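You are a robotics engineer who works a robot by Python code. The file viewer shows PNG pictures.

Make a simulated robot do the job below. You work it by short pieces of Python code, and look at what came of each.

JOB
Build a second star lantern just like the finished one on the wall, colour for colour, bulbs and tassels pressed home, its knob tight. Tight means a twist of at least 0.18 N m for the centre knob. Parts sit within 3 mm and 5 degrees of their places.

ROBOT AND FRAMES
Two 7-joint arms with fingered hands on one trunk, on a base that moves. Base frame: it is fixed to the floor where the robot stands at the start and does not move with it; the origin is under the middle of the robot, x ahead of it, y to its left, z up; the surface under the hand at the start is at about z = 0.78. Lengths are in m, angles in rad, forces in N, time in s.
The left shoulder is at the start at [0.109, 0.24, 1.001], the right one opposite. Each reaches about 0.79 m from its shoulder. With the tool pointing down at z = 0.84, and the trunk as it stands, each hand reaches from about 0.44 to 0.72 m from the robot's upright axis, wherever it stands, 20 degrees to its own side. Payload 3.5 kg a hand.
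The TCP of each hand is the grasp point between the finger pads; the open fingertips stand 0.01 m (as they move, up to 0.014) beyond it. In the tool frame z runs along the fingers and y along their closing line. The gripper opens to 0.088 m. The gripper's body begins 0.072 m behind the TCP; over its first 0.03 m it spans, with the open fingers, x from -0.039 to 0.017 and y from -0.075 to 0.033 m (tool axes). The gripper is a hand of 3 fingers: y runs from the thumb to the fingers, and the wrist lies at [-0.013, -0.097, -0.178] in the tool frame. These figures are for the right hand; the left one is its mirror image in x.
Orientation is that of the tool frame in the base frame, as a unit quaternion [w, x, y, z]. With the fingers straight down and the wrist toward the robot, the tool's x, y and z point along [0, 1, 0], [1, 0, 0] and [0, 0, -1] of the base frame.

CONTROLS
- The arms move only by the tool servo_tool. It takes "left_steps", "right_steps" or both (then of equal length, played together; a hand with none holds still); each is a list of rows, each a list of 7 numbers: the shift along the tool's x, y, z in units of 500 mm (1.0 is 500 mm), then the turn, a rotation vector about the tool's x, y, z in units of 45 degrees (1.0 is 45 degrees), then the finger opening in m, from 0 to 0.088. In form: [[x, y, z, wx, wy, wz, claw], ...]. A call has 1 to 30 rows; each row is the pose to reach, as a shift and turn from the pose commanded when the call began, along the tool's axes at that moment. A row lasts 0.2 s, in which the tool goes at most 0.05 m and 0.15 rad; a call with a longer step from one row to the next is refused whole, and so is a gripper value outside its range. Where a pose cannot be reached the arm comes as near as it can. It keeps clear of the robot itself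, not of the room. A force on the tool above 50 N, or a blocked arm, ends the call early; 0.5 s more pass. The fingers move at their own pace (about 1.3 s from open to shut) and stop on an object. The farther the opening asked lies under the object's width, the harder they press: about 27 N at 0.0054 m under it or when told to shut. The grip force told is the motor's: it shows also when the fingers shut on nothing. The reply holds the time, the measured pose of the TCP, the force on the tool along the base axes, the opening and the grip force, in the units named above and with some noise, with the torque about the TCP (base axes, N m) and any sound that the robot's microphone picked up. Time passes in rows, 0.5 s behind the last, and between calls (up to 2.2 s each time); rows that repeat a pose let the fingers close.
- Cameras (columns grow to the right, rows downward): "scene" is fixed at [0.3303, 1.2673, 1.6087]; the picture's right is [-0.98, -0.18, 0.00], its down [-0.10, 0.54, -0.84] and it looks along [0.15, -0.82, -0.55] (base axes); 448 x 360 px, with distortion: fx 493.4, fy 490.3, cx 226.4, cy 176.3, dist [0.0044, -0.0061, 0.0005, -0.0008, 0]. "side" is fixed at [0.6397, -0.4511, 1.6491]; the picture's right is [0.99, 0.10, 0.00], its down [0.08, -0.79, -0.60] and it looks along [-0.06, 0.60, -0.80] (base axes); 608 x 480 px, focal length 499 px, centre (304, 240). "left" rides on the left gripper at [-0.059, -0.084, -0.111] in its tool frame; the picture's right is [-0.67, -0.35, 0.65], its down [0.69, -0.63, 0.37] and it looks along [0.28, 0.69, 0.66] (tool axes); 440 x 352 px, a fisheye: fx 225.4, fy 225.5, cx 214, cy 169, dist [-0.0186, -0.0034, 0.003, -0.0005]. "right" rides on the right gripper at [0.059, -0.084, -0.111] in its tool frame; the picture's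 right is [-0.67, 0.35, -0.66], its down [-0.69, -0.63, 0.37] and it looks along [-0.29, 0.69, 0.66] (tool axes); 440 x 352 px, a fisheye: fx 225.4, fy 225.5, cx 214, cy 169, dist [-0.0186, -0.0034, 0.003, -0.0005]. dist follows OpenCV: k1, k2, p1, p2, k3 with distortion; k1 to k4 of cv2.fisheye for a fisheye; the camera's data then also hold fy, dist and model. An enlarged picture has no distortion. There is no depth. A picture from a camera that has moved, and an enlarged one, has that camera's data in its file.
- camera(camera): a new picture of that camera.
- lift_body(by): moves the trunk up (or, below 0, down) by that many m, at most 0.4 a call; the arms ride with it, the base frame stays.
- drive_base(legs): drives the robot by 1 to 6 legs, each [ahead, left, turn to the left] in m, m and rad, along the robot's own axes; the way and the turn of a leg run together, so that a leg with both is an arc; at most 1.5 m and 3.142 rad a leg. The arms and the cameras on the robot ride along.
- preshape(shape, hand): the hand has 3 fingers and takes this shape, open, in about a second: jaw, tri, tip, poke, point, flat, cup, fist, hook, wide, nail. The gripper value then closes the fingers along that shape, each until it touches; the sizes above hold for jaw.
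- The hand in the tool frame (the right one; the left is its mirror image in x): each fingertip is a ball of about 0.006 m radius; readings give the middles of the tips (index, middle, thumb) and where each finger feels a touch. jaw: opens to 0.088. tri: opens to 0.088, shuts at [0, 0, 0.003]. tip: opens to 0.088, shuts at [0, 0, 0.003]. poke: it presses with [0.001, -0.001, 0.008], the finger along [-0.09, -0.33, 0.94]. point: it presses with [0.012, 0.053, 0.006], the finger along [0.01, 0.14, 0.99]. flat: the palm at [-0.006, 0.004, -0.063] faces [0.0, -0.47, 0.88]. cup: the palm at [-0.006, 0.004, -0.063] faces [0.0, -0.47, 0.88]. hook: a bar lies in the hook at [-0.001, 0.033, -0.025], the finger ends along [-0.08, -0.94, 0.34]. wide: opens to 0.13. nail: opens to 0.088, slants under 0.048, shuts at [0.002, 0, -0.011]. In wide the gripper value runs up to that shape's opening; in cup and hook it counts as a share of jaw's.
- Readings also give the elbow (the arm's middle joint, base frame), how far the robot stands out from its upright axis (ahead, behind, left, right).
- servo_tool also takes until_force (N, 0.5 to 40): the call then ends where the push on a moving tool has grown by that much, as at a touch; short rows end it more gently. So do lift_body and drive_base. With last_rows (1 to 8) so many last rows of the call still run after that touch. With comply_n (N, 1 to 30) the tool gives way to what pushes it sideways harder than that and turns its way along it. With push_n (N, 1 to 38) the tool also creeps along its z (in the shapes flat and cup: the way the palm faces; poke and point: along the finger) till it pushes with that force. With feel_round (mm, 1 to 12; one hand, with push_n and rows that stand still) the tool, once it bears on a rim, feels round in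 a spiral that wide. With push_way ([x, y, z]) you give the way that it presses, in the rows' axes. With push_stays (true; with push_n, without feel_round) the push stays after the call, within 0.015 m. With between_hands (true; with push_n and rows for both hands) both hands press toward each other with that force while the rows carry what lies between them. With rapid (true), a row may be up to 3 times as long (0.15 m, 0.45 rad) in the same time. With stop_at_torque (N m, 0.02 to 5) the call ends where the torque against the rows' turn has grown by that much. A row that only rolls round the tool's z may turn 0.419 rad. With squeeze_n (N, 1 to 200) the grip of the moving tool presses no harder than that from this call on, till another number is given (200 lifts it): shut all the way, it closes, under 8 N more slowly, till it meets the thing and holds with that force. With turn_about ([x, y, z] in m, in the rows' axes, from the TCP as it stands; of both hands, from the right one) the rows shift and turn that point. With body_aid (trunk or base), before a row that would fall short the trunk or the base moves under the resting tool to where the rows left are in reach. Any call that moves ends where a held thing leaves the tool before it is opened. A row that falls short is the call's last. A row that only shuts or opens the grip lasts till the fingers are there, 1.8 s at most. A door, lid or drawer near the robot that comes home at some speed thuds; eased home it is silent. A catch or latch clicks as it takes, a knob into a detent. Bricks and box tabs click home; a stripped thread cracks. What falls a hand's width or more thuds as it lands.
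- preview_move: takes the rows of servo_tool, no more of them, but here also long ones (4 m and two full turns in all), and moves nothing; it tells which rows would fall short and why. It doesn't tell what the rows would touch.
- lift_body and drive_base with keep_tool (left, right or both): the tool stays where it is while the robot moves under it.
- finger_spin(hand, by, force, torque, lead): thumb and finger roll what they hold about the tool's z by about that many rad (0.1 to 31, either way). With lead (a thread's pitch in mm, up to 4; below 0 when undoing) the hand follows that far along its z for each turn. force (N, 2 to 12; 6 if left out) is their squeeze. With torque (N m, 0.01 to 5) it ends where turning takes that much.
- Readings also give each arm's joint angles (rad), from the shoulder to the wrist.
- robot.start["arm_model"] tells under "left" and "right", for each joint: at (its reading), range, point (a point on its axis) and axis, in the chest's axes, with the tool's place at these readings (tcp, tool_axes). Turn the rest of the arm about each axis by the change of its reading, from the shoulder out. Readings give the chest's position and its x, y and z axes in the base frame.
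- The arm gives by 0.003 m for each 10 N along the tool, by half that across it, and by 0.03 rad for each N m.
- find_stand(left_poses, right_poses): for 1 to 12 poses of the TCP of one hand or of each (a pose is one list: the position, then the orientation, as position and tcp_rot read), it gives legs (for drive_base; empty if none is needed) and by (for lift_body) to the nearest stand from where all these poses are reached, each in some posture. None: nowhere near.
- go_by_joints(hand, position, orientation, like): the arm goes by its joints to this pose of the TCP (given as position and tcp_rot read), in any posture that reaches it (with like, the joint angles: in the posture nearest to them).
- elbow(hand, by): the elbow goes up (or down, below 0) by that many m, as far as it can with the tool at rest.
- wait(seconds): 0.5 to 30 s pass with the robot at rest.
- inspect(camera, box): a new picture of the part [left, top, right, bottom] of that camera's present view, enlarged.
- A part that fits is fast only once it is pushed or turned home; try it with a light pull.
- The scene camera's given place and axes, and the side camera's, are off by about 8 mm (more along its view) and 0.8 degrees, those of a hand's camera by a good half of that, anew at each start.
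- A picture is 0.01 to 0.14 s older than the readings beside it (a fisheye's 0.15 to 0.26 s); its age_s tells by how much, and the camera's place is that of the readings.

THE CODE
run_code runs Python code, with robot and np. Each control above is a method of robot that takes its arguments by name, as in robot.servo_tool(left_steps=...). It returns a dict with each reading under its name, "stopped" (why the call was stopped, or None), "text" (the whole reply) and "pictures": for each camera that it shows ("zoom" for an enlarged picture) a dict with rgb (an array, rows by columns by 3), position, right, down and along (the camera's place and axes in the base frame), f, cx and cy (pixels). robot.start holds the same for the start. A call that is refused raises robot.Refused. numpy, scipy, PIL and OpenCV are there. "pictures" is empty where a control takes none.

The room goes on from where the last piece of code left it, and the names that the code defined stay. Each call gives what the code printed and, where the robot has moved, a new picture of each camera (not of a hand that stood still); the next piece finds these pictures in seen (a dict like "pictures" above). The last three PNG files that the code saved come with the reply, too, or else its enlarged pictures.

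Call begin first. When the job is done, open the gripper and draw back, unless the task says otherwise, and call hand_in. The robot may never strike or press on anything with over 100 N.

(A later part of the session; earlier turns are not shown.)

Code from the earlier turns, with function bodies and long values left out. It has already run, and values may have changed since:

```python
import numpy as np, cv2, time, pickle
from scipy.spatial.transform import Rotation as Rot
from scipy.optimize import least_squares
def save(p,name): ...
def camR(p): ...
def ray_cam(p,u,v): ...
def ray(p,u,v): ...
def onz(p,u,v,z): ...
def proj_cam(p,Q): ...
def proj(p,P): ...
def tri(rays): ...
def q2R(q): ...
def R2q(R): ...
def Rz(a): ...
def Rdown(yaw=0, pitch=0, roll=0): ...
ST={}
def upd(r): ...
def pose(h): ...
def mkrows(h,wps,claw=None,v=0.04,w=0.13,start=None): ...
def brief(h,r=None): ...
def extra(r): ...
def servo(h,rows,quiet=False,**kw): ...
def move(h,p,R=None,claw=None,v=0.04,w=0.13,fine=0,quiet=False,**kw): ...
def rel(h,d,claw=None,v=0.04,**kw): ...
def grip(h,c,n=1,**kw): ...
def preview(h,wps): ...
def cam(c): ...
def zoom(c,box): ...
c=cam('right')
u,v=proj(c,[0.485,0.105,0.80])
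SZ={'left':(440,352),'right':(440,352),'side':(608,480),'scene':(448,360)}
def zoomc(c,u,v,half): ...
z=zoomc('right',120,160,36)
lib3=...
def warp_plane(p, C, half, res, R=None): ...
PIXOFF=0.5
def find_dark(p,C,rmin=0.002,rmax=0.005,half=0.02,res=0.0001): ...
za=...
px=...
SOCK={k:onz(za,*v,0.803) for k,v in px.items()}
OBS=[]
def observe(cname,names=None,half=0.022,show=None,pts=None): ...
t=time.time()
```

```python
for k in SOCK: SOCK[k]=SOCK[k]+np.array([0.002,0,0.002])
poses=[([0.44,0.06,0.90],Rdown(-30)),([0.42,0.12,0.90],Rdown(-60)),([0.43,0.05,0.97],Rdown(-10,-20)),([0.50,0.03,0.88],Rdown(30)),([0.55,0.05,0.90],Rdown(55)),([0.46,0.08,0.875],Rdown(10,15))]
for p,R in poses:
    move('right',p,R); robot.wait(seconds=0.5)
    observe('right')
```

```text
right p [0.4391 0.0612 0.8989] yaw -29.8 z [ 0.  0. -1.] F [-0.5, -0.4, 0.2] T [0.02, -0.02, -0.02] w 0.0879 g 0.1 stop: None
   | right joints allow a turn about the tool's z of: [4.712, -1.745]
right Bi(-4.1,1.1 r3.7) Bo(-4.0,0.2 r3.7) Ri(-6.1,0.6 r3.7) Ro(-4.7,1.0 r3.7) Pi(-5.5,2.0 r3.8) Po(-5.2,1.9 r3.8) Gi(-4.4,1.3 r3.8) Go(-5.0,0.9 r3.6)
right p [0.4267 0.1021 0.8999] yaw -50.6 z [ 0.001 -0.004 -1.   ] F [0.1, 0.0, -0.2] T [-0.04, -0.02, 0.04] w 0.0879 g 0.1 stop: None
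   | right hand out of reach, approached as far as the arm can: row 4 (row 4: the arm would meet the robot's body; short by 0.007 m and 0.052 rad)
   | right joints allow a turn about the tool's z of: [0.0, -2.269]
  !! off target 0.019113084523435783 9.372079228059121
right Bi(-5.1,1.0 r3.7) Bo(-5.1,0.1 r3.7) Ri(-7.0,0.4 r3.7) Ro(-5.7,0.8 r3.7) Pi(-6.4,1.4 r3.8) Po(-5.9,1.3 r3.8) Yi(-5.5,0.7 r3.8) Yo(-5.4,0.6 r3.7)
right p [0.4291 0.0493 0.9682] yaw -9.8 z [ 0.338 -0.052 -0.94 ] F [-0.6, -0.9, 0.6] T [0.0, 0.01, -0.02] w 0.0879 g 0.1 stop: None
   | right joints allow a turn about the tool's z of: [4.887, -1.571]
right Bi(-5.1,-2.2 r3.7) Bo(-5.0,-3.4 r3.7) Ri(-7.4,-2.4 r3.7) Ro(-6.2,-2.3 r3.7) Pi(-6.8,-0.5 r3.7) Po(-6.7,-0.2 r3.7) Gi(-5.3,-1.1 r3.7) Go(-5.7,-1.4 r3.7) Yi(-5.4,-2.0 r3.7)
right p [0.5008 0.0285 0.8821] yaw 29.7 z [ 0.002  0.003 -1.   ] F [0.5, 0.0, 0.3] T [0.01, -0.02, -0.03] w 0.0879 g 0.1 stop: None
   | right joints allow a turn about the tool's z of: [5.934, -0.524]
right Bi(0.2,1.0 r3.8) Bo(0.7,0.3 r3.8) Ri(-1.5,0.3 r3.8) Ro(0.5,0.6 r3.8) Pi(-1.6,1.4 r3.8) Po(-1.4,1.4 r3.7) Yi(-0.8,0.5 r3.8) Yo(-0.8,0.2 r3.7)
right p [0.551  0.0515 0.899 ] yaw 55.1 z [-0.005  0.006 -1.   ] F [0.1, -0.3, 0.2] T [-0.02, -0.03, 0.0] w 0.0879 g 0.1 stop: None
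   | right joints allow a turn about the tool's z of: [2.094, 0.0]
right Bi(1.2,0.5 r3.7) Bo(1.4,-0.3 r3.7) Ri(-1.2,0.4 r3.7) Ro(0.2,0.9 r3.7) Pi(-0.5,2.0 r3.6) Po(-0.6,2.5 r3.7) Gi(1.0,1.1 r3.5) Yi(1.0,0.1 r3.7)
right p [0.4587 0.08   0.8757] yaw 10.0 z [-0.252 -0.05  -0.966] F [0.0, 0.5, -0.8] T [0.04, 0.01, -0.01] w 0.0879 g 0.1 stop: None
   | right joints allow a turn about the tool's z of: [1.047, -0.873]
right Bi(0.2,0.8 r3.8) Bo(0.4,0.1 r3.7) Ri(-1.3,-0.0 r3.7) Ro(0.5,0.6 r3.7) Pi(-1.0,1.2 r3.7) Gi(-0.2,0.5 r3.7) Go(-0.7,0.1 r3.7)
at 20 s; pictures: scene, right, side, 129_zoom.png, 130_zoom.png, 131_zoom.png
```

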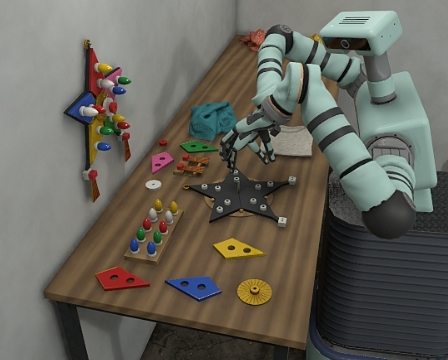

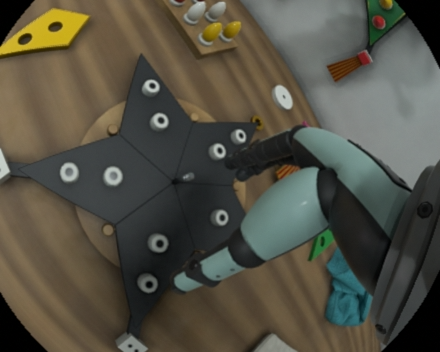

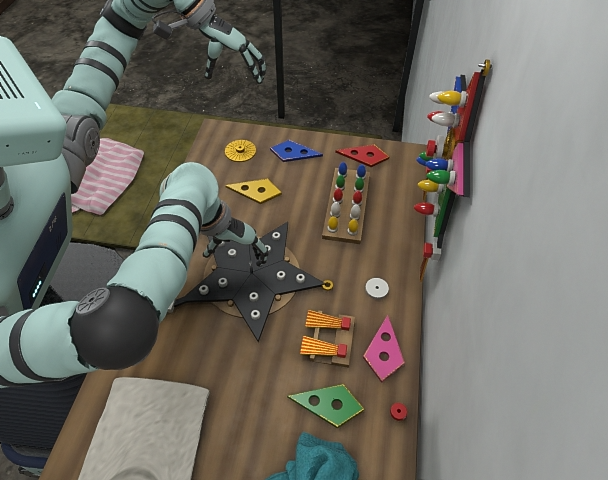

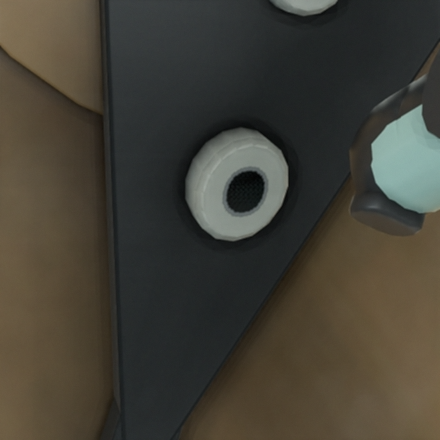

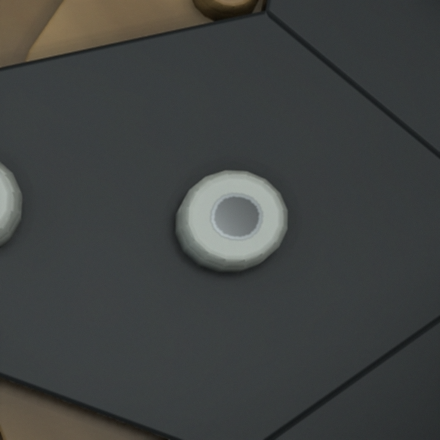

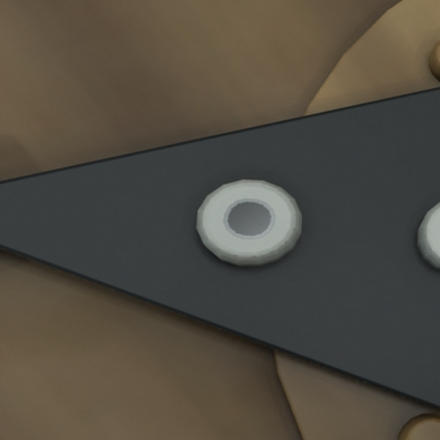

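```python
lib4=r'''
def bundle(obs,cams,P0,prior=True,verbose=True):
    names=sorted({o['name'] for o in obs})
    def unpack(x):
        C={c:(Rot.from_rotvec(x[6*i:6*i+3]).as_matrix(),x[6*i+3:6*i+6]) for i,c in enumerate(cams)}
        P={n:x[6*len(cams)+3*i:6*len(cams)+3*i+3] for i,n in enumerate(names)}
        return C,P
    def err(o,C,P):
        dR,dt=C[o['cam']]; oo=o['o']+o['R']@dt; d=o['R']@dR@o['d']
        v=P[o['name']]-oo; return v-d*(v@d)
    def res(x):
        C,P=unpack(x); r=[err(o,C,P)*1000/(0.3 if o['cam'] in('left','right') else 0.4) for o in obs]
        for i,c in enumerate(cams):
            r.append(x[6*i:6*i+3]/0.02); r.append(x[6*i+3:6*i+6]/0.015)
        return np.concatenate(r)
    x0=np.concatenate([np.zeros(6*len(cams))]+[P0[n] for n in names])
    s=least_squares(res,x0,loss='soft_l1',x_scale='jac'); C,P=unpack(s.x)
    cov=np.linalg.inv(s.jac.T@s.jac); sd=np.sqrt(np.diag(cov))
    if verbose:
        for i,c in enumerate(cams):
            e=np.array([np.linalg.norm(err(o,C,P)) for o in obs if o['cam']==c])*1000
            print(c,'rot deg',np.degrees(s.x[6*i:6*i+3]).round(2),'t mm',(s.x[6*i+3:6*i+6]*1000).round(2),'sd',(sd[6*i+3:6*i+6]*1000).round(2),'rms %.2f max %.2f n %d'%(np.sqrt((e**2).mean()),e.max(),len(e)))
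    return C,P,[err(o,C,P) for o in obs]
'''
exec(lib4); open('lib4.py','w').write(lib4)
C,P,E=bundle(OBS,['right'],SOCK)
for k in P: print(k,P[k])
last=None
for o,e in zip(OBS,E):
    if last is None or np.linalg.norm(o['o']-last)>0.002: print('\n',o['o'],end=': '); last=o['o']
    print((e*1000).round(1),end=' ')
```

```text
right rot deg [ 0.29 -0.61  0.87] t mm [-3.48  1.38  4.04] sd [0.6  0.72 0.75] rms 1.20 max 3.81 n 57
Bi [0.5081 0.1577 0.8014]
Bo [0.5238 0.1948 0.8019]
Gi [0.4301 0.0682 0.7998]
Go [0.3955 0.0476 0.7996]
Pi [0.4977 0.0393 0.8002]
Po [0.5067 0.0002 0.8003]
Ri [0.5459 0.0946 0.801 ]
Ro [0.5861 0.0911 0.8012]
Yi [0.4365 0.1413 0.8013]
Yo [0.4059 0.1678 0.8025]

 [0.3866 0.0889 1.0125]: [-2.9  0.2 -1.7] [-3.2  0.3 -2. ] [-2.3  0.5 -1.8] [-2.2  0.8 -2.2] [-1.8  0.3 -1.1] [-1.4  0.4 -1. ] [-2.1 -0.  -0.5] [-1.9 -0.1 -0.1] [-2.6 -0.2 -0.7] 
 [0.3948 0.1532 1.0098]: [ 0.1 -0.9  0. ] [ 0.1 -1.  -0.1] [-0.1 -0.9  0.1] [-0.3 -0.9 -0. ] [-0.1 -0.8  0.4] [ 0.  -0.7  0.5] [ 0.2 -0.5  0.3] [ 0.2 -0.6  0.3] 
 [0.4176 0.2043 1.0107]: [0.3 0.1 0.1] [0.4 0.1 0.2] [-0.1  0.1 -0.1] [-0.2  0.2 -0.3] [ 0.1  0.3 -0.2] [-0.2  0.2 -0.3] [0.4 0.  0. ] [-0.  0.  0.] 
 [0.3233 0.1249 1.0445]: [0.1 0.3 0.1] [0.1 0.2 0.2] [ 0.1 -0.   0.1] [ 0.1 -0.1  0.2] [0.1 0.1 0.1] [ 0.2 -0.1  0.2] [ 0.   0.6 -0.2] [-0.1  0.9 -0.3] [0.4 0.8 0.2] 
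 [0.3977 0.0377 0.9923]: [-0.2 -0.5 -0.4] [-0.3 -0.5 -0.6] [-0.1 -0.2 -0.1] [-0.  -0.1 -0.1] [-0. -0. -0.] [0.2 0.2 0.1] [ 0.  -0.4 -0.2] [ 0. -0. -0.] 
 [0.4543 0.0151 1.0093]: [-0.   0.3  0.2] [0.  0.4 0.3] [0.4 0.2 0.3] [0.8 0.2 0.6] [-0.1 -0.  -0. ] [ 0.1 -0.1  0. ] [-0.  -0.1 -0. ] [-0.3  0.2  0.1] 
 [0.3955 0.1293 1.003 ]: [ 0.1 -0.1  0.1] [ 0.1 -0.1  0. ] [ 0.3 -0.1  0.2] [ 0.3 -0.2  0.3] [ 0.4 -0.2  0.3] [0.3 0.1 0. ] [ 0.3  0.1 -0. ]
at 20 s; pictures: none, as the robot has not moved
```

```python
OBS0=OBS[:9]; OBS=OBS[9:]
C,P,E=bundle(OBS,['right'],SOCK)
SOCK=dict(P)
for k in P: print(k,P[k])
import io,contextlib
def check(h,names=('Bi','Yo','Go','Ri')):
    n=len(OBS)
    with contextlib.redirect_stdout(io.StringIO()): observe(h,names)
    ob=OBS[n:]; del OBS[n:]
    dR,dt=C[h]; out=[]
    for o in ob:
        oo=o['o']+o['R']@dt; d=o['R']@dR@o['d']; Q=oo+d*(SOCK[o['name']][2]-oo[2])/d[2]
        out.append(((Q-SOCK[o['name']])[:2]*1000).round(1))
    print(ST['time_s'],pose(h)[0],ob[0]['o'],ob[0]['R'][:,2],ST[h+'_joint angles'],*out)
move('right',[0.47,0.05,0.90],Rdown(0),quiet=True); check('right')
upd(robot.wait(seconds=1)); check('right')
for i in range(3):
    grip('right',0.088,quiet=True); check('right')
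upd(robot.wait(seconds=1)); check('right')
for i in range(4):
    rel('right',[0.001,0,0],quiet=True); check('right')
upd(robot.wait(seconds=1)); check('right')
cam('side');
```

```text
right rot deg [-0.14 -0.12  1.27] t mm [-4.11 -0.82  2.98] sd [0.61 0.8  0.76] rms 0.45 max 0.86 n 48
Bi [0.5085 0.1574 0.8044]
Bo [0.5245 0.194  0.8049]
Gi [0.4301 0.0695 0.8025]
Go [0.3956 0.0485 0.8006]
Pi [0.4968 0.0401 0.8033]
Po [0.5051 0.0012 0.8034]
Ri [0.5452 0.0944 0.8042]
Ro [0.585  0.0904 0.8044]
Yi [0.4372 0.1418 0.8042]
Yo [0.4074 0.1685 0.805 ]
20.7 [0.4706 0.0495 0.8981] [0.3869 0.1072 1.0093] [ 0.6919 -0.2905 -0.661 ] [2.433, 0.63, -1.665, 2.014, -2.243, 1.6, -1.663] [ 2.3 -2.8] [ 1.8 -1.3] [ 1.9 -2.8]
21.7 [0.4706 0.0495 0.898 ] [0.387  0.1073 1.0091] [ 0.6913 -0.2912 -0.6613] [2.433, 0.63, -1.665, 2.012, -2.241, 1.6, -1.667] [ 0.7 -1.2] [ 1.  -0.5] [ 0.4 -0.9]
21.9 [0.4706 0.0495 0.898 ] [0.387  0.1073 1.0091] [ 0.6913 -0.2912 -0.6613] [2.433, 0.63, -1.665, 2.012, -2.241, 1.6, -1.667] [ 0.7 -1.2] [ 1.  -0.5] [ 0.4 -0.9]
22.2 [0.4706 0.0495 0.898 ] [0.387  0.1073 1.0091] [ 0.6913 -0.2913 -0.6613] [2.433, 0.63, -1.665, 2.012, -2.241, 1.6, -1.667] [ 0.7 -1.2] [ 1.  -0.5] [ 0.4 -0.9]
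22.5 [0.4706 0.0495 0.898 ] [0.387  0.1073 1.0091] [ 0.6913 -0.2912 -0.6613] [2.433, 0.63, -1.665, 2.012, -2.241, 1.6, -1.667] [ 0.7 -1.2] [ 1.  -0.5] [ 0.4 -0.9]
23.5 [0.4706 0.0495 0.898 ] [0.387  0.1073 1.0091] [ 0.6913 -0.2912 -0.6613] [2.433, 0.63, -1.665, 2.012, -2.241, 1.6, -1.667] [ 0.7 -1.2] [ 1.  -0.5] [ 0.4 -0.9]
24.0 [0.471  0.0492 0.898 ] [0.3875 0.109  1.0095] [ 0.6906 -0.2918 -0.6618] [2.431, 0.63, -1.667, 2.009, -2.241, 1.599, -1.669] [1.2 0.5] [1.3 0.9] [0.9 0.7]
24.7 [0.4731 0.0487 0.8982] [0.3883 0.1085 1.0087] [ 0.692  -0.2918 -0.6603] [2.431, 0.63, -1.669, 2.007, -2.241, 1.597, -1.67] [-0.2 -0.2] [0.2 0.6] [-0.5  0.2]
25.3 [0.4742 0.0481 0.8983] [0.3903 0.1084 1.0098] [ 0.6933 -0.2896 -0.6599] [2.431, 0.63, -1.669, 2.004, -2.241, 1.595, -1.674] [1.7 0.7] [1.5 0.7] [1.8 0.8]
25.8 [0.4748 0.0498 0.8973] [0.3917 0.109  1.0088] [ 0.6923 -0.2917 -0.66  ] [2.428, 0.628, -1.67, 1.998, -2.243, 1.592, -1.676] [ 2.5 -0.2] [2.6 0.2] [2.5 0.1]
26.8 [0.4747 0.0499 0.8973] [0.3916 0.1091 1.0088] [ 0.6925 -0.2915 -0.6599] [2.428, 0.628, -1.67, 1.998, -2.243, 1.592, -1.676] [1.5 0. ] [1.3 0.2] [1.6 0.2]
at 27 s; pictures: scene, right, side, 185_zoom.png, 186_zoom.png, 187_zoom.png
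```

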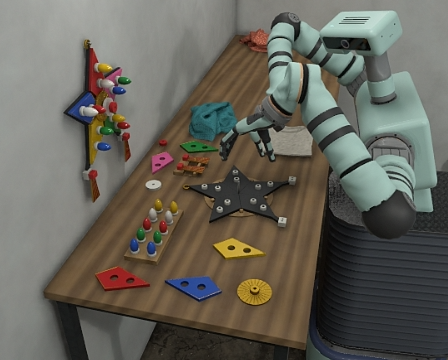

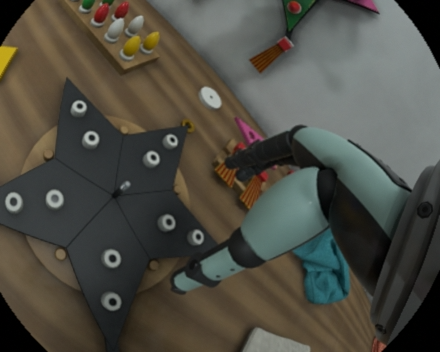

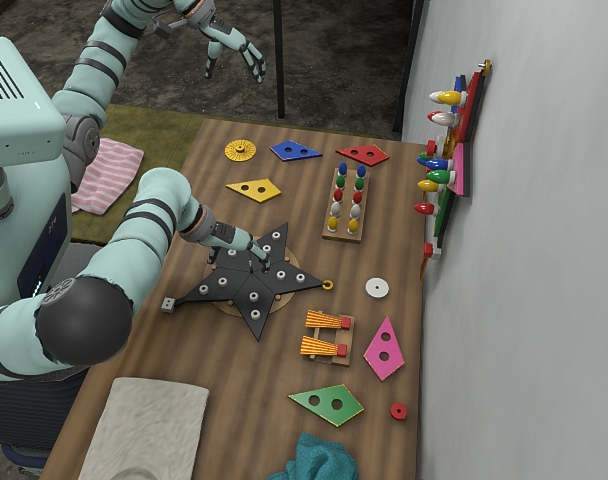

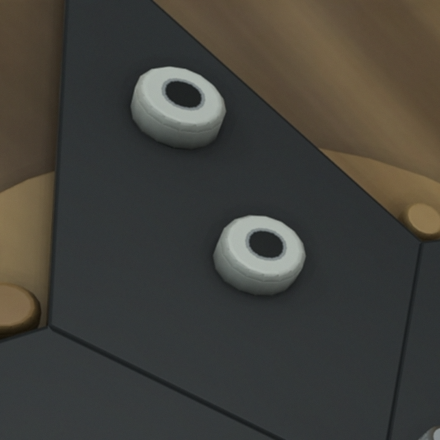

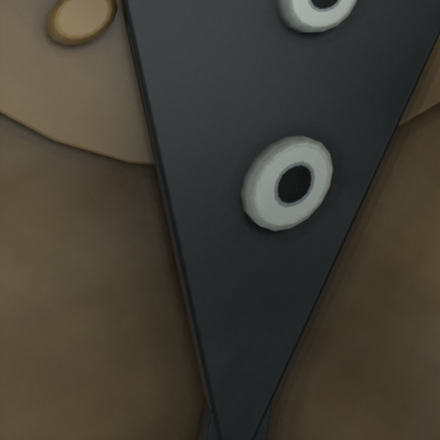

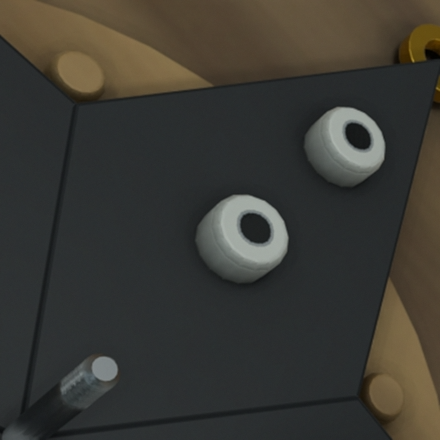

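```python
def settle(s=0.6): return upd(robot.wait(seconds=s))
poses=[([0.52,0.07,0.90],Rdown(15,10)),([0.54,0.09,0.87],Rdown(30,0,-10)),([0.44,0.02,0.94],Rdown(10,-25)),([0.46,0.0,0.90],Rdown(40,-15,10)),([0.46,0.05,0.86],Rdown(-20,0))]
for p,R in poses:
    move('right',p,R,quiet=True); settle()
    observe('right')
move('right',[0.46,0.0,0.98],Rdown(0))
move('right',[0.48,-0.30,1.0],Rdown(0))
settle()
observe('side',half=0.03,show='a.png')
observe('scene',half=0.03,show='b.png')
```

```text
right Bi(0.2,-3.1 r3.8) Bo(-0.4,-2.5 r3.7) Gi(0.6,-5.9 r3.8) Go(-0.1,-6.5 r3.8) Pi(2.4,-5.1 r3.7) Ri(2.1,-3.1 r3.7) Ro(2.7,-2.5 r3.7)
right Bi(2.1,-0.3 r3.8) Bo(1.7,1.0 r3.8) Pi(4.3,-4.7 r3.8) Po(5.4,-6.1 r3.8) Ri(4.9,-1.6 r3.8) Ro(6.2,-0.9 r3.8)
  !! off target 0.0031304951684996735 0.47856001027624984
right Bi(-2.2,-3.8 r3.7) Bo(-3.2,-3.7 r3.7) Gi(-0.4,-5.6 r3.8) Go(0.2,-5.8 r3.7) Pi(0.8,-4.8 r3.7) Po(1.7,-5.5 r3.7) Ri(-0.2,-3.4 r3.7) Ro(0.1,-2.9 r3.7) Yi(-2.4,-4.9 r3.7)
right Bi(2.9,-1.5 r3.7) Bo(2.5,-1.2 r3.7) Gi(3.4,-3.5 r3.8) Go(3.3,-2.8 r3.8) Pi(5.1,-3.3 r3.8) Po(5.8,-4.3 r3.7) Ri(4.9,-1.8 r3.8) Ro(5.6,-1.3 r3.8) Yi(2.0,-2.9 r3.8) Yo(0.7,-4.0 r3.8)
  !! off target 0.0031272991542224335 0.7002860198082395
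right Bi(-2.0,-3.0 r3.7) Bo(-2.9,-2.4 r3.7) Gi(-1.3,-6.8 r3.8) Go(-2.1,-8.2 r3.8) Pi(1.0,-6.1 r3.8) Po(2.1,-7.4 r3.8) Ri(0.4,-3.4 r3.8) Ro(1.1,-2.8 r3.8)
right p [ 0.4612 -0.0002  0.9805] yaw 0.2 z [ 0.006 -0.006 -1.   ] F [0.1, -0.1, -0.2] T [-0.01, 0.02, -0.01] w 0.0879 g 0.1 stop: None
   | right joints allow a turn about the tool's z of: [4.887, -1.047]
right p [ 0.4773 -0.3004  0.9996] yaw -0.3 z [-0.001  0.004 -1.   ] F [0.4, -0.2, -0.4] T [0.0, 0.0, -0.01] w 0.0879 g 0.0 stop: None
   | right joints allow a turn about the tool's z of: [5.76, -0.175]
side Bi(-9.7,-0.3 r3.6) Bo(-10.7,-0.4 r3.6) Gi(-7.8,-0.8 r3.6) Go(-7.9,0.3 r3.6) Pi(-6.8,0.7 r3.6) Po(-5.5,0.7 r3.5) Ri(-8.1,1.3 r3.7) Ro(-8.1,2.1 r3.5)
scene Bi(16.4,17.9 r3.6) Bo(0.3,-17.9 r3.7) Gi(-13.0,-8.4 r3.7) Go(21.8,9.7 r3.6) Pi(21.5,16.4 r3.7) Po(23.1,16.8 r3.7) Ri(18.9,19.4 r3.7) Ro(18.8,21.1 r3.7) Yi(17.6,15.4 r3.5) Yo(16.6,15.3 r3.5)
at 41 s; pictures: scene, right, side, a.png, b.png
```

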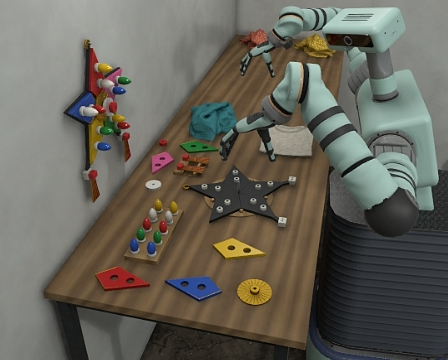

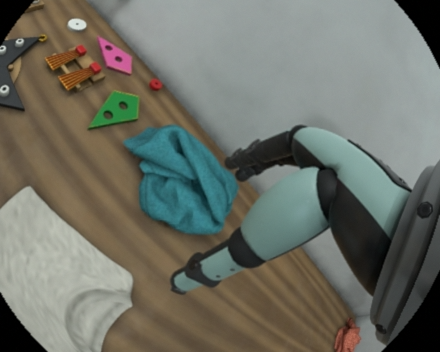

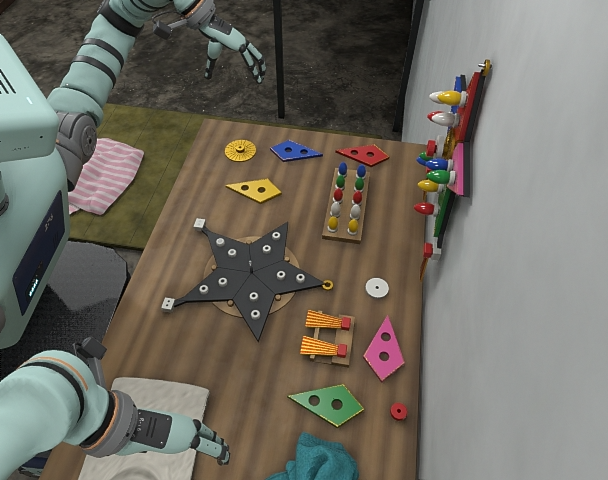

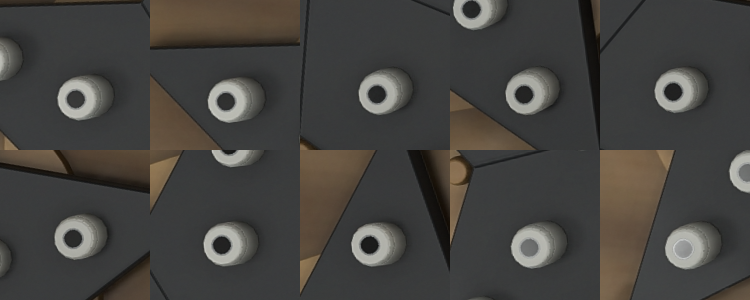

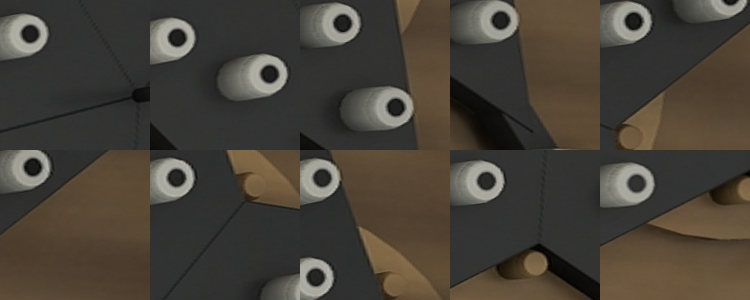

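```python
OBS=[o for o in OBS if not(o['cam']=='scene' and o['name'] in('Bo','Gi'))]
poses=[([0.47,0.22,0.97],Rdown(0)),([0.47,0.17,0.90],Rdown(0)),([0.45,0.12,0.89],Rdown(25)),([0.51,0.16,0.88],Rdown(-30)),([0.55,0.14,0.90],Rdown(-55)),([0.53,0.08,0.87],Rdown(-80)),([0.46,0.16,0.95],Rdown(-10,-22)),([0.49,0.13,0.875],Rdown(-10,15)),([0.54,0.11,0.87],Rdown(-30,0,10)),([0.46,0.20,0.90],Rdown(-40,-15,-10)),([0.48,0.14,0.86],Rdown(15,0))]
for p,R in poses:
    move('left',p,R,quiet=True); settle()
    observe('left')
move('left',[0.48,0.2,0.95],Rdown(0))
cam('left');
```

```text
left Bi(-3.7,0.1 r3.6) Bo(-4.9,0.1 r3.6) Gi(-0.7,-1.4 r3.7) Pi(-0.4,0.5 r3.7) Po(0.6,0.7 r3.7) Ri(-2.2,1.6 r3.6) Ro(-2.4,2.6 r3.6)
  !! off target 0.0036414282912065605 0.3438255670294744
left Bi(-5.2,0.6 r3.6) Bo(-6.5,0.2 r3.6) Gi(-1.6,0.0 r3.6) Pi(-1.8,2.2 r3.6) Po(-0.9,2.7 r3.6) Ri(-4.0,2.7 r3.6) Ro(-4.6,3.7 r3.6) Yi(-3.5,-0.6 r3.5) Yo(-3.7,-2.2 r3.6)
  !! off target 0.023630065594492097 10.140410400051326
left Bi(-5.7,-0.1 r3.6) Bo(-6.9,-0.2 r3.6) Go(-2.3,-1.4 r3.4) Pi(-2.4,0.7 r3.6) Po(-1.5,0.9 r3.6) Ri(-4.2,1.6 r3.6) Ro(-4.3,2.6 r3.6) Yi(-4.8,-1.8 r3.6) Yo(-5.1,-3.4 r3.6)
left Bi(-3.4,1.7 r3.6) Gi(-0.3,0.2 r3.7) Pi(0.1,2.1 r3.7) Po(1.2,2.2 r3.6) Ri(-1.9,3.3 r3.6) Ro(-2.1,4.2 r3.6)
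  !! off target 0.0032062439083763348 0.46948285605166257
left Bi(-3.3,2.0 r3.6) Bo(-4.6,1.7 r3.5) Gi(-0.1,0.7 r3.6) Pi(-0.0,2.9 r3.6) Po(1.0,3.0 r3.6) Ri(-2.2,3.9 r3.6) Ro(-2.8,4.9 r3.6) Yi(-1.6,0.7 r3.5)
  !! off target 0.03648643583580066 12.487669094783781
left Bi(-2.6,3.7 r3.6) Bo(-3.6,3.1 r3.5) Gi(-0.1,3.3 r3.6) Go(-0.1,2.6 r3.7) Pi(-0.3,4.9 r3.6) Po(0.3,5.1 r3.6) Ri(-2.1,5.4 r3.6) Ro(-2.9,6.1 r3.6)
  !! off target 0.006664082832618455 3.384081229641915
left Bi(-6.3,0.3 r3.6) Bo(-7.8,-0.1 r3.5) Gi(-2.2,-0.3 r3.6) Pi(-2.6,1.9 r3.6) Po(-1.6,2.4 r3.6) Ri(-5.0,2.5 r3.6) Ro(-5.4,3.5 r3.6) Yi(-4.7,-1.0 r3.6) Yo(-5.1,-2.5 r3.6)
left Bi(-4.3,2.2 r3.6) Go(-1.1,0.9 r3.7) Pi(-1.0,3.0 r3.7) Po(-0.0,3.2 r3.6) Ri(-2.8,3.9 r3.6) Ro(-3.1,4.9 r3.6) Yi(-3.1,0.7 r3.6) Yo(-3.3,-0.8 r3.6)
  !! off target 0.051258657805291825 25.963839801224978
left Bi(-4.8,0.1 r3.6) Go(-1.3,-0.8 r3.7) Pi(-1.5,1.4 r3.7) Po(-0.7,1.7 r3.6) Ri(-3.6,2.0 r3.6) Ro(-4.0,3.0 r3.6) Yi(-3.4,-1.2 r3.6) Yo(-3.5,-2.9 r3.6)
left Bi(-5.3,3.4 r3.6) Bo(-6.7,3.3 r3.5) Gi(-1.0,1.2 r3.6) Go(0.2,-0.5 r3.6) Pi(-1.2,3.7 r3.6) Po(-0.2,3.9 r3.6) Ri(-3.8,5.0 r3.6) Ro(-4.5,6.1 r3.6) Yi(-3.5,2.1 r3.6) Yo(-4.0,1.3 r3.6)
  !! off target 0.006731270311018532 3.799210939871699
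left Bi(-5.9,-1.7 r3.6) Bo(-7.2,-2.2 r3.6) Pi(-2.5,0.4 r3.6) Po(-1.7,1.0 r3.6) Ri(-4.8,0.6 r3.6) Ro(-5.4,1.7 r3.6) Yi(-4.1,-3.0 r3.6) Yo(-4.0,-4.9 r3.5)
left p [0.4779 0.1975 0.9477] yaw 0.2 z [ 0.008  0.003 -1.   ] F [0.2, 0.5, -0.4] T [-0.01, -0.01, -0.02] w 0.0875 g 0.2 stop: None
   | left joints allow a turn about the tool's z of: [1.745, -0.698]
  !! off target 0.0039937451095431505 0.5375592893074039
at 67 s; pictures: scene, left, side, 407_zoom.png, 408_zoom.png, 409_zoom.png
```

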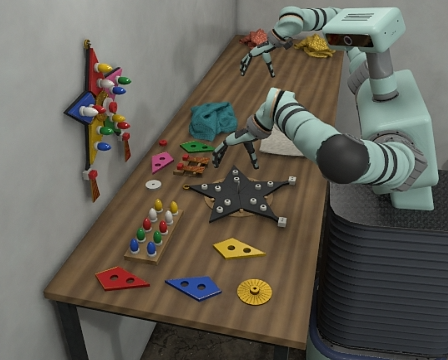

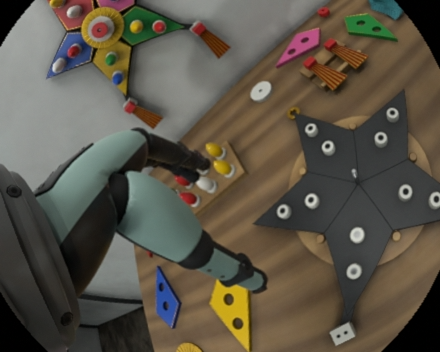

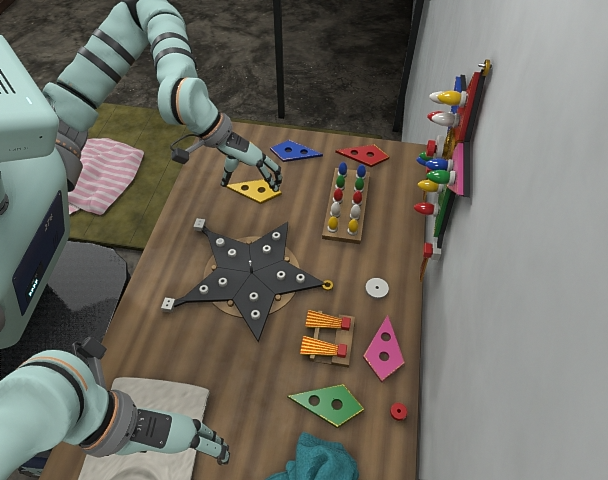

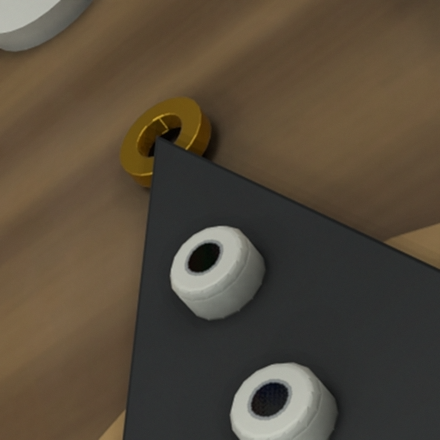

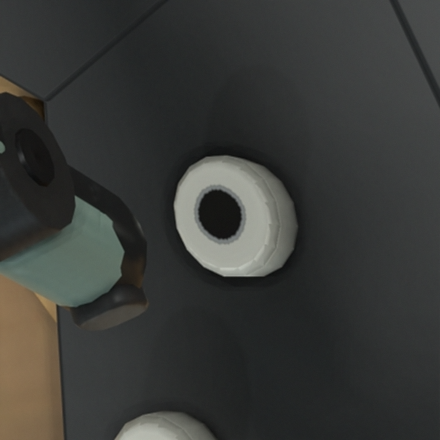

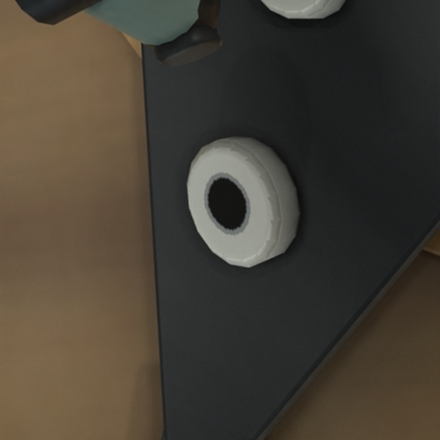

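```python
lib5=r'''
ARM={'R':0,'B':72,'Y':144,'G':216,'P':288}
def star_pts(s):
    cx,cy,z,th,r1,r2=s
    return {a+k:np.array([cx+r*np.cos(np.radians(th+ARM[a])),cy+r*np.sin(np.radians(th+ARM[a])),z]) for a in ARM for k,r in(('i',r1),('o',r2))}
def views_of(obs):
    v=[]; last=None; n=-1
    for o in obs:
        if last is None or o['cam']!=last['cam'] or np.linalg.norm(o['o']-last['o'])>0.002: n+=1
        v.append(n); last=o
    return v,n+1
def bundle2(obs,cams,s0,sp=0.0004,sr=0.002,verbose=True):
    vi,nv=views_of(obs); nc=len(cams)
    ci=np.array([cams.index(o['cam']) for o in obs]); vi=np.array(vi)
    O=np.array([o['o'] for o in obs]); RR=np.array([o['R'] for o in obs]); D=np.array([o['d'] for o in obs])
    hand=np.array([o['cam'] in('left','right') for o in obs])
    def errs(x):
        cr=Rot.from_rotvec(x[:6*nc].reshape(nc,6)[:,:3]).as_matrix()[ci]; ct=x[:6*nc].reshape(nc,6)[ci,3:]
        SP=star_pts(x[6*nc:6*nc+6]); Pp=np.array([SP[o['name']] for o in obs])
        V=x[6*nc+6:].reshape(nv,6)[vi]*hand[:,None]
        oo=O+np.einsum('nij,nj->ni',RR,ct)+V[:,3:]
        d=np.einsum('nij,nj->ni',Rot.from_rotvec(V[:,:3]).as_matrix()@RR@cr,D)
        v=Pp-oo; return v-d*(v*d).sum(1)[:,None]
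    def res(x):
        c=x[:6*nc].reshape(nc,6); V=x[6*nc+6:].reshape(nv,6)
        return np.r_[errs(x).ravel()/0.00008,(c[:,:3]/0.015).ravel(),(c[:,3:]/0.01).ravel(),(V[:,:3]/sr).ravel(),(V[:,3:]/sp).ravel()]
    x0=np.r_[np.zeros(6*nc),s0,np.zeros(6*nv)]
    s=least_squares(res,x0,loss='soft_l1',f_scale=2,x_scale='jac'); x=s.x
    sd=np.sqrt(np.diag(np.linalg.inv(s.jac.T@s.jac))); E=errs(x)
    C={c:(Rot.from_rotvec(x[6*i:6*i+3]).as_matrix(),x[6*i+3:6*i+6]) for i,c in enumerate(cams)}
    if verbose:
        for i,c in enumerate(cams):
            e=np.linalg.norm(E[ci==i],axis=1)*1000
            print(c,'rot',np.degrees(x[6*i:6*i+3]).round(2),'t',(x[6*i+3:6*i+6]*1000).round(2),'sd',(sd[6*i+3:6*i+6]*1000).round(2),'rms %.3f max %.2f n %d'%(np.sqrt((e**2).mean()),e.max(),len(e)))
        print('star',x[6*nc:6*nc+6],sd[6*nc:6*nc+6])
    return C,x[6*nc:6*nc+6],x[6*nc+6:].reshape(nv,6),E
def fix(p,c=None):
    c=c or p['cam']; q=dict(p)
    if q.get('fixed'): return q
    dR,dt=C[c]; R=camR(p); q['position']=np.array(p['position'])+R@dt; R=R@dR
    q['right'],q['down'],q['along']=R[:,0],R[:,1],R[:,2]; q['fixed']=True; q['cam']=c
    return q
'''
exec(lib5); open('lib5.py','w').write(lib5)
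s0=[0.483,0.10,0.803,-6,0.062,0.102]
for cams in (['right'],['left'],['right','left','side','scene']):
    ob=[o for o in OBS if o['cam'] in cams]
    C,STAR,V,E=bundle2(ob,cams,s0)
print(np.c_[np.degrees(V[:,:3]).round(2),(V[:,3:]*1000).round(2)])
for o,e in zip(ob,E):
    if np.linalg.norm(e)>0.0003: print(o['cam'],o['name'],e*1000)
```

```text
right rot [-0.02 -0.43  0.02] t [-4.23 -1.58  3.78] sd [0.64 0.45 0.82] rms 0.048 max 0.12 n 88
star [ 0.4833  0.1006  0.8021 -4.6512  0.0621  0.1022] [0.0003 0.0003 0.0007 0.1355 0.0002 0.0003]
left rot [-0.03  0.48  0.38] t [ 1.7  -0.89  5.86] sd [1.03 0.58 1.08] rms 0.385 max 1.02 n 90
star [ 0.483   0.1002  0.7981 -4.7615  0.0614  0.1009] [0.0004 0.0004 0.0011 0.1873 0.0002 0.0004]
right rot [-0.03 -0.42  0.03] t [-5.54 -0.92  5.5 ] sd [0.52 0.39 0.63] rms 0.049 max 0.13 n 88
left rot [-0.1   0.44  0.32] t [-1.06 -2.07  2.8 ] sd [0.56 0.38 0.63] rms 0.393 max 1.04 n 90
side rot [0.23 0.53 0.32] t [-1.36  7.06  2.3 ] sd [1.64 1.28 2.42] rms 0.018 max 0.03 n 8
scene rot [-0.11  1.19  0.5 ] t [-7.16 -7.77 10.2 ] sd [2.36 1.13 3.28] rms 0.029 max 0.04 n 8
star [ 0.4833  0.1006  0.8008 -4.6702  0.0618  0.1017] [0.0002 0.0002 0.0006 0.1054 0.0001 0.0002]
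[[-0.12 -0.02 -0.    0.08 -0.47 -0.22]
 [ 0.03 -0.   -0.05 -0.06 -0.22 -0.02]
 [ 0.03 -0.06  0.12  0.22  1.26 -0.33]
 [ 0.    0.06  0.07  0.62  0.24 -0.57]
 [ 0.07  0.01  0.05 -0.33  0.39  0.69]
 [-0.07  0.   -0.09  0.47 -0.52 -0.12]
 [-0.   -0.03  0.03  0.23 -0.02  0.6 ]
 [-0.11  0.12 -0.06 -0.55 -0.44 -0.96]
 [ 0.04 -0.04 -0.06 -0.69  0.04  0.45]
 [-0.09 -0.04  0.03  0.07 -0.47 -0.58]
 [ 0.06 -0.04 -0.02 -0.2   0.34  0.46]
 [-0.   -0.    0.   -0.    0.    0.  ]
 [-0.    0.    0.   -0.   -0.    0.  ]
 [ 0.12  0.   -0.02  0.13  0.22 -0.3 ]
 [-0.05 -0.03 -0.01 -0.31 -0.28  0.82]
 [-0.01  0.06 -0.06  1.38 -0.07 -0.76]
 [ 0.01  0.11 -0.03 -0.44 -0.01 -0.47]
 [-0.01 -0.03 -0.03 -0.04  0.37  0.32]
 [-0.2   0.02  0.48 -0.34 -0.98  0.26]
 [-0.09  0.01 -0.04  0.24  0.59  0.27]
 [-0.07 -0.04 -0.04  0.12 -0.39  0.11]
 [-0.07 -0.05  0.08 -0.19  0.35 -0.35]
 [ 0.04  0.    0.02  0.09  0.26  0.63]]
left Bi [-0.0403 -0.9312 -0.3584]
left Go [-0.047  -0.9208  0.1702]
left Pi [-0.3446 -0.8656  0.0674]
left Po [-0.3741 -0.7307  0.1523]
left Ri [-0.2809 -0.9786 -0.2205]
left Ro [-0.2544 -0.9796 -0.2397]
left Yi [-0.1882 -0.9601 -0.2806]
left Yo [-0.139  -0.8974 -0.3555]
left Bi [0.1393 0.8828 0.3789]
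left Go [ 0.0937  0.7442 -0.1473]
left Pi [ 0.2107  0.7725 -0.0936]
left Po [ 0.3244  0.6834 -0.1531]
left Ri [0.251  0.872  0.1965]
left Ro [0.2674 0.8946 0.2454]
left Yi [0.1051 0.8486 0.2459]
left Yo [0.0916 0.8413 0.3381]
at 67 s; pictures: none, as the robot has not moved
```

```python
def views_of(obs):
    v=[]; last=None; n=-1; s=set()
    for o in obs:
        if last is None or o['cam']!=last['cam'] or np.linalg.norm(o['o']-last['o'])>0.002 or o['name'] in s: n+=1; s=set()
        s.add(o['name']); v.append(n); last=o
    return v,n+1
for cams in (['left'],['right','left','side','scene']):
    ob=[o for o in OBS if o['cam'] in cams]
    C,STAR,V,E=bundle2(ob,cams,s0)
SOCK=star_pts(STAR)
for k in SOCK: print(k,SOCK[k])
print('view sd',np.degrees(V[:,:3].std(0)),V[:,3:].std(0)*1000)
pickle.dump((OBS,C,STAR),open('cal.pkl','wb'))
lib6=r'''
def look(c,P,half):
    P=np.array(P,float); f=fix(cam(c),c); u,v=proj(f,P); W,H=SZ[c]
    # box that holds a cube of that half size about P
    g=np.array([[a,b,0] for a in(-half,half) for b in(-half,half)]); uv=proj(f,P+g)
    hw=max(np.abs(uv[:,0]-u).max(),np.abs(uv[:,1]-v).max()*W/H,W/12+0.5); hw=min(hw,W/2-1)
    return fix(zoomc(c,u,v,hw),c)
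def top(p,P,half,n=700,grid=0.01,marks=None):
    P=np.array(P,float); res=2*half/n
    im,back=warp_plane(p,P,half,res); im=im.copy(); n=im.shape[0]
    def fwd(Q): return (float((n-1)/2-(Q[1]-P[1])/res),float((n-1)/2-(Q[0]-P[0])/res))
    if grid:
        for x in np.arange(np.ceil((P[0]-half)/grid),np.floor((P[0]+half)/grid)+1)*grid:
            v=int(round(fwd([x,0])[1])); cv2.line(im,(0,v),(8,v),(255,255,0),1); cv2.putText(im,'%.2f'%x,(10,v+4),0,0.35,(255,255,0),1)
        for y in np.arange(np.ceil((P[1]-half)/grid),np.floor((P[1]+half)/grid)+1)*grid:
            u=int(round(fwd([0,y])[0])); cv2.line(im,(u,0),(u,8),(255,255,0),1); cv2.putText(im,'%.2f'%y,(u-14,20),0,0.35,(255,255,0),1)
    for Q in marks or []:
        u,v=fwd(Q); cv2.drawMarker(im,(int(round(u)),int(round(v))),(0,255,255),cv2.MARKER_CROSS,10,1)
    return im,back
def mark(p,pts,scale=1,col=(0,255,255),lines=None):
    im=cv2.resize(p['rgb'],None,fx=scale,fy=scale,interpolation=cv2.INTER_CUBIC)
    for Q in pts:
        u,v=proj(p,Q)*scale-0.5; cv2.drawMarker(im,(int(round(u)),int(round(v))),col,cv2.MARKER_CROSS,8,1)
    for L in lines or []:
        uv=proj(p,np.array(L))*scale-0.5; cv2.polylines(im,[np.round(uv*16).astype(np.int32)],False,col,1,cv2.LINE_AA,4)
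    return im
def circ(P,r,n=40):
    a=np.linspace(0,2*np.pi,n+1); return np.array(P)+np.c_[r*np.cos(a),r*np.sin(a),0*a]
'''
exec(lib6); open('lib6.py','w').write(lib6)
zs=look('side',[0.483,0.10,0.79],0.19); save(top(zs,[0.483,0.10,0.792],0.2,n=900,grid=0.05)[0],'a.png')
zs=look('side',[0.71,-0.04,0.79],0.17); save(top(zs,[0.71,-0.04,0.788],0.17,n=900,grid=0.05)[0],'b.png')
zs=look('scene',[0.55,0.42,0.79],0.22); save(top(zs,[0.55,0.42,0.788],0.22,n=900,grid=0.05)[0],'c.png')
```

```text
left rot [-0.18  0.36  0.21] t [-0.91 -2.86  2.67] sd [0.82 0.49 0.9 ] rms 0.039 max 0.11 n 90
star [ 0.4833  0.1002  0.8012 -4.5194  0.0618  0.1016] [0.0004 0.0004 0.0008 0.1552 0.0002 0.0003]
right rot [ 0.04 -0.47 -0.04] t [-4.41 -1.2   4.54] sd [0.48 0.37 0.59] rms 0.048 max 0.13 n 88
left rot [-0.16  0.38  0.23] t [-1.85 -2.89  1.65] sd [0.5  0.35 0.59] rms 0.040 max 0.12 n 90
side rot [0.23 0.47 0.23] t [ 0.07  6.27 -0.82] sd [1.61 1.27 2.31] rms 0.018 max 0.03 n 8
scene rot [-0.11  1.09  0.44] t [-5.12 -8.71  6.36] sd [2.26 1.11 3.16] rms 0.029 max 0.04 n 8
star [ 0.4834  0.1005  0.8018 -4.5572  0.062   0.1019] [0.0002 0.0002 0.0005 0.0999 0.0001 0.0002]
Ri [0.5451 0.0955 0.8018]
Ro [0.585  0.0924 0.8018]
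Bi [0.5071 0.1577 0.8018]
Bo [0.5225 0.1946 0.8018]
Yi [0.4363 0.1408 0.8018]
Yo [0.4059 0.1667 0.8018]
Gi [0.4305 0.0681 0.8018]
Go [0.3964 0.0473 0.8018]
Pi [0.4978 0.0402 0.8018]
Po [0.5071 0.0013 0.8018]
view sd [0.0698 0.05   0.1094] [0.382  0.4856 0.4847]
at 67 s; pictures: a.png, b.png, c.png
```

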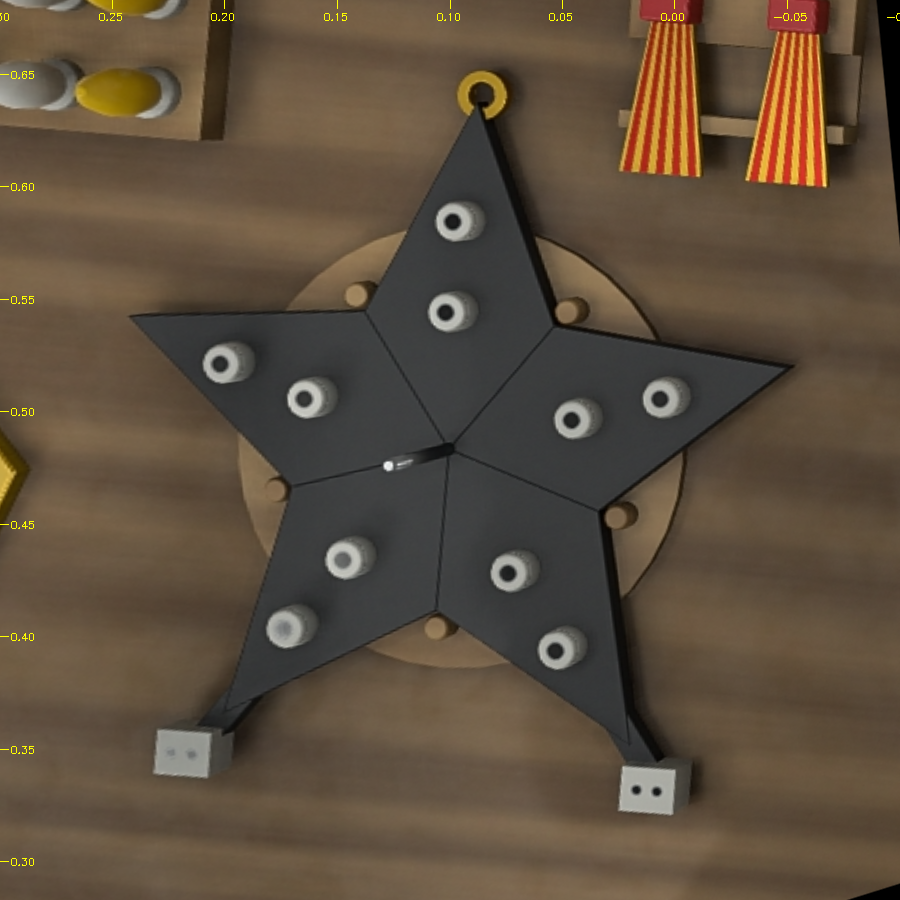

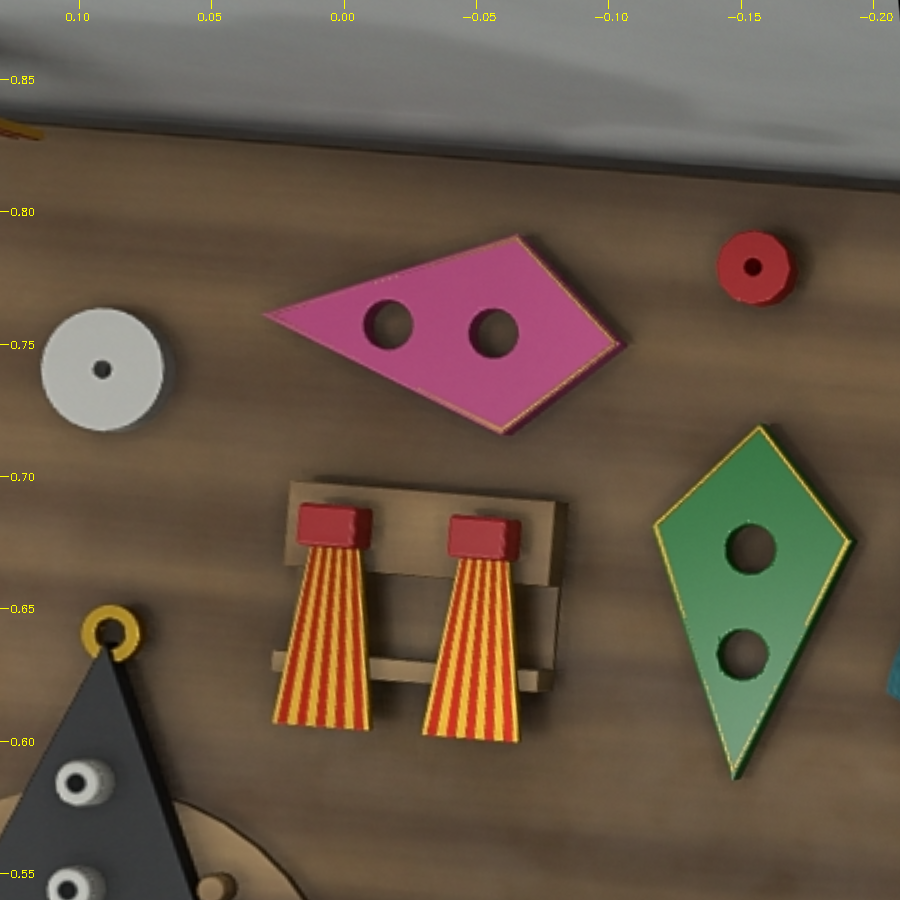

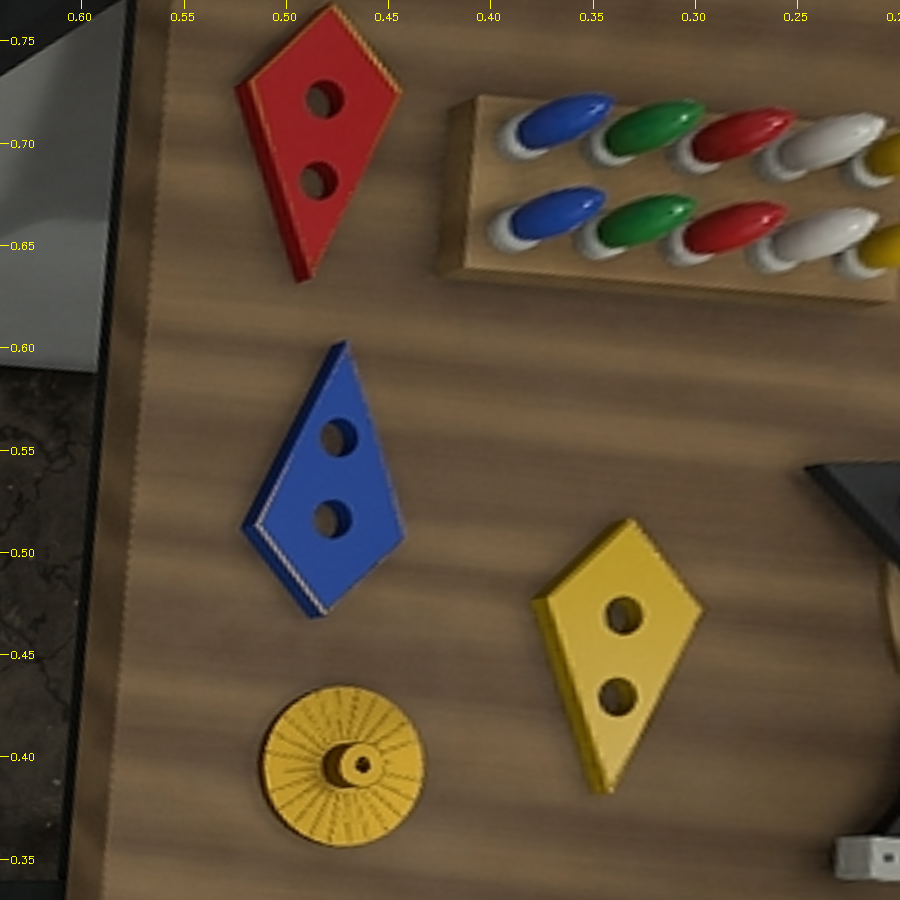

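```python
preview('left',[([0.53,0.30,1.06],Rdown(-5,-35))])
move('left',[0.53,0.30,1.06],Rdown(-5,-35)); settle()
cl=fix(cam('left'),'left')
def wallview(p,Cc,half,n=800):
    # ortho view of the wall plane through Cc, seen from the robot
    th=np.radians(STAR[3]); ey=np.array([-np.sin(th),np.cos(th),0])
    g=(np.arange(n)-(n-1)/2)*2*half/n
    P=np.array(Cc)-g[None,:,None]*ey-g[:,None,None]*np.array([0,0,1.])
    uv=proj(p,P.reshape(-1,3)).astype(np.float32)-0.5
    return cv2.remap(p['rgb'],uv[:,0].reshape(n,n),uv[:,1].reshape(n,n),cv2.INTER_CUBIC)
u,v=proj(cl,[0.83,0.19,1.06]); print(u,v)
z=fix(zoomc('left',u,v,130),'left'); save(wallview(z,[0.83,0.19,1.05],0.22),'a.png')
u,v=proj(cl,[0.81,0.195,1.08])
z=fix(zoomc('left',u,v,45),'left'); save(z,'b.png')
z=zoomc('side',447,148,51); save(z,'c.png')
```

```text
every row is in reach
left fingertips at the last pose, as now bent (base frame): [[0.573, 0.291, 1.089], [0.576, 0.305, 1.088], [0.492, 0.304, 1.033]]
left p [0.5326 0.2991 1.0621] yaw -4.9 z [ 0.564 -0.047 -0.824] F [-0.6, -0.1, -0.3] T [-0.03, 0.02, 0.0] w 0.0875 g 0.0 stop: None
   | left joints allow a turn about the tool's z of: [2.094, -1.222]
  !! off target 0.003461213659975305 0.5337439178952419
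259.16610351583546 105.31561977360931
at 69 s; pictures: scene, left, side, a.png, b.png, c.png
```

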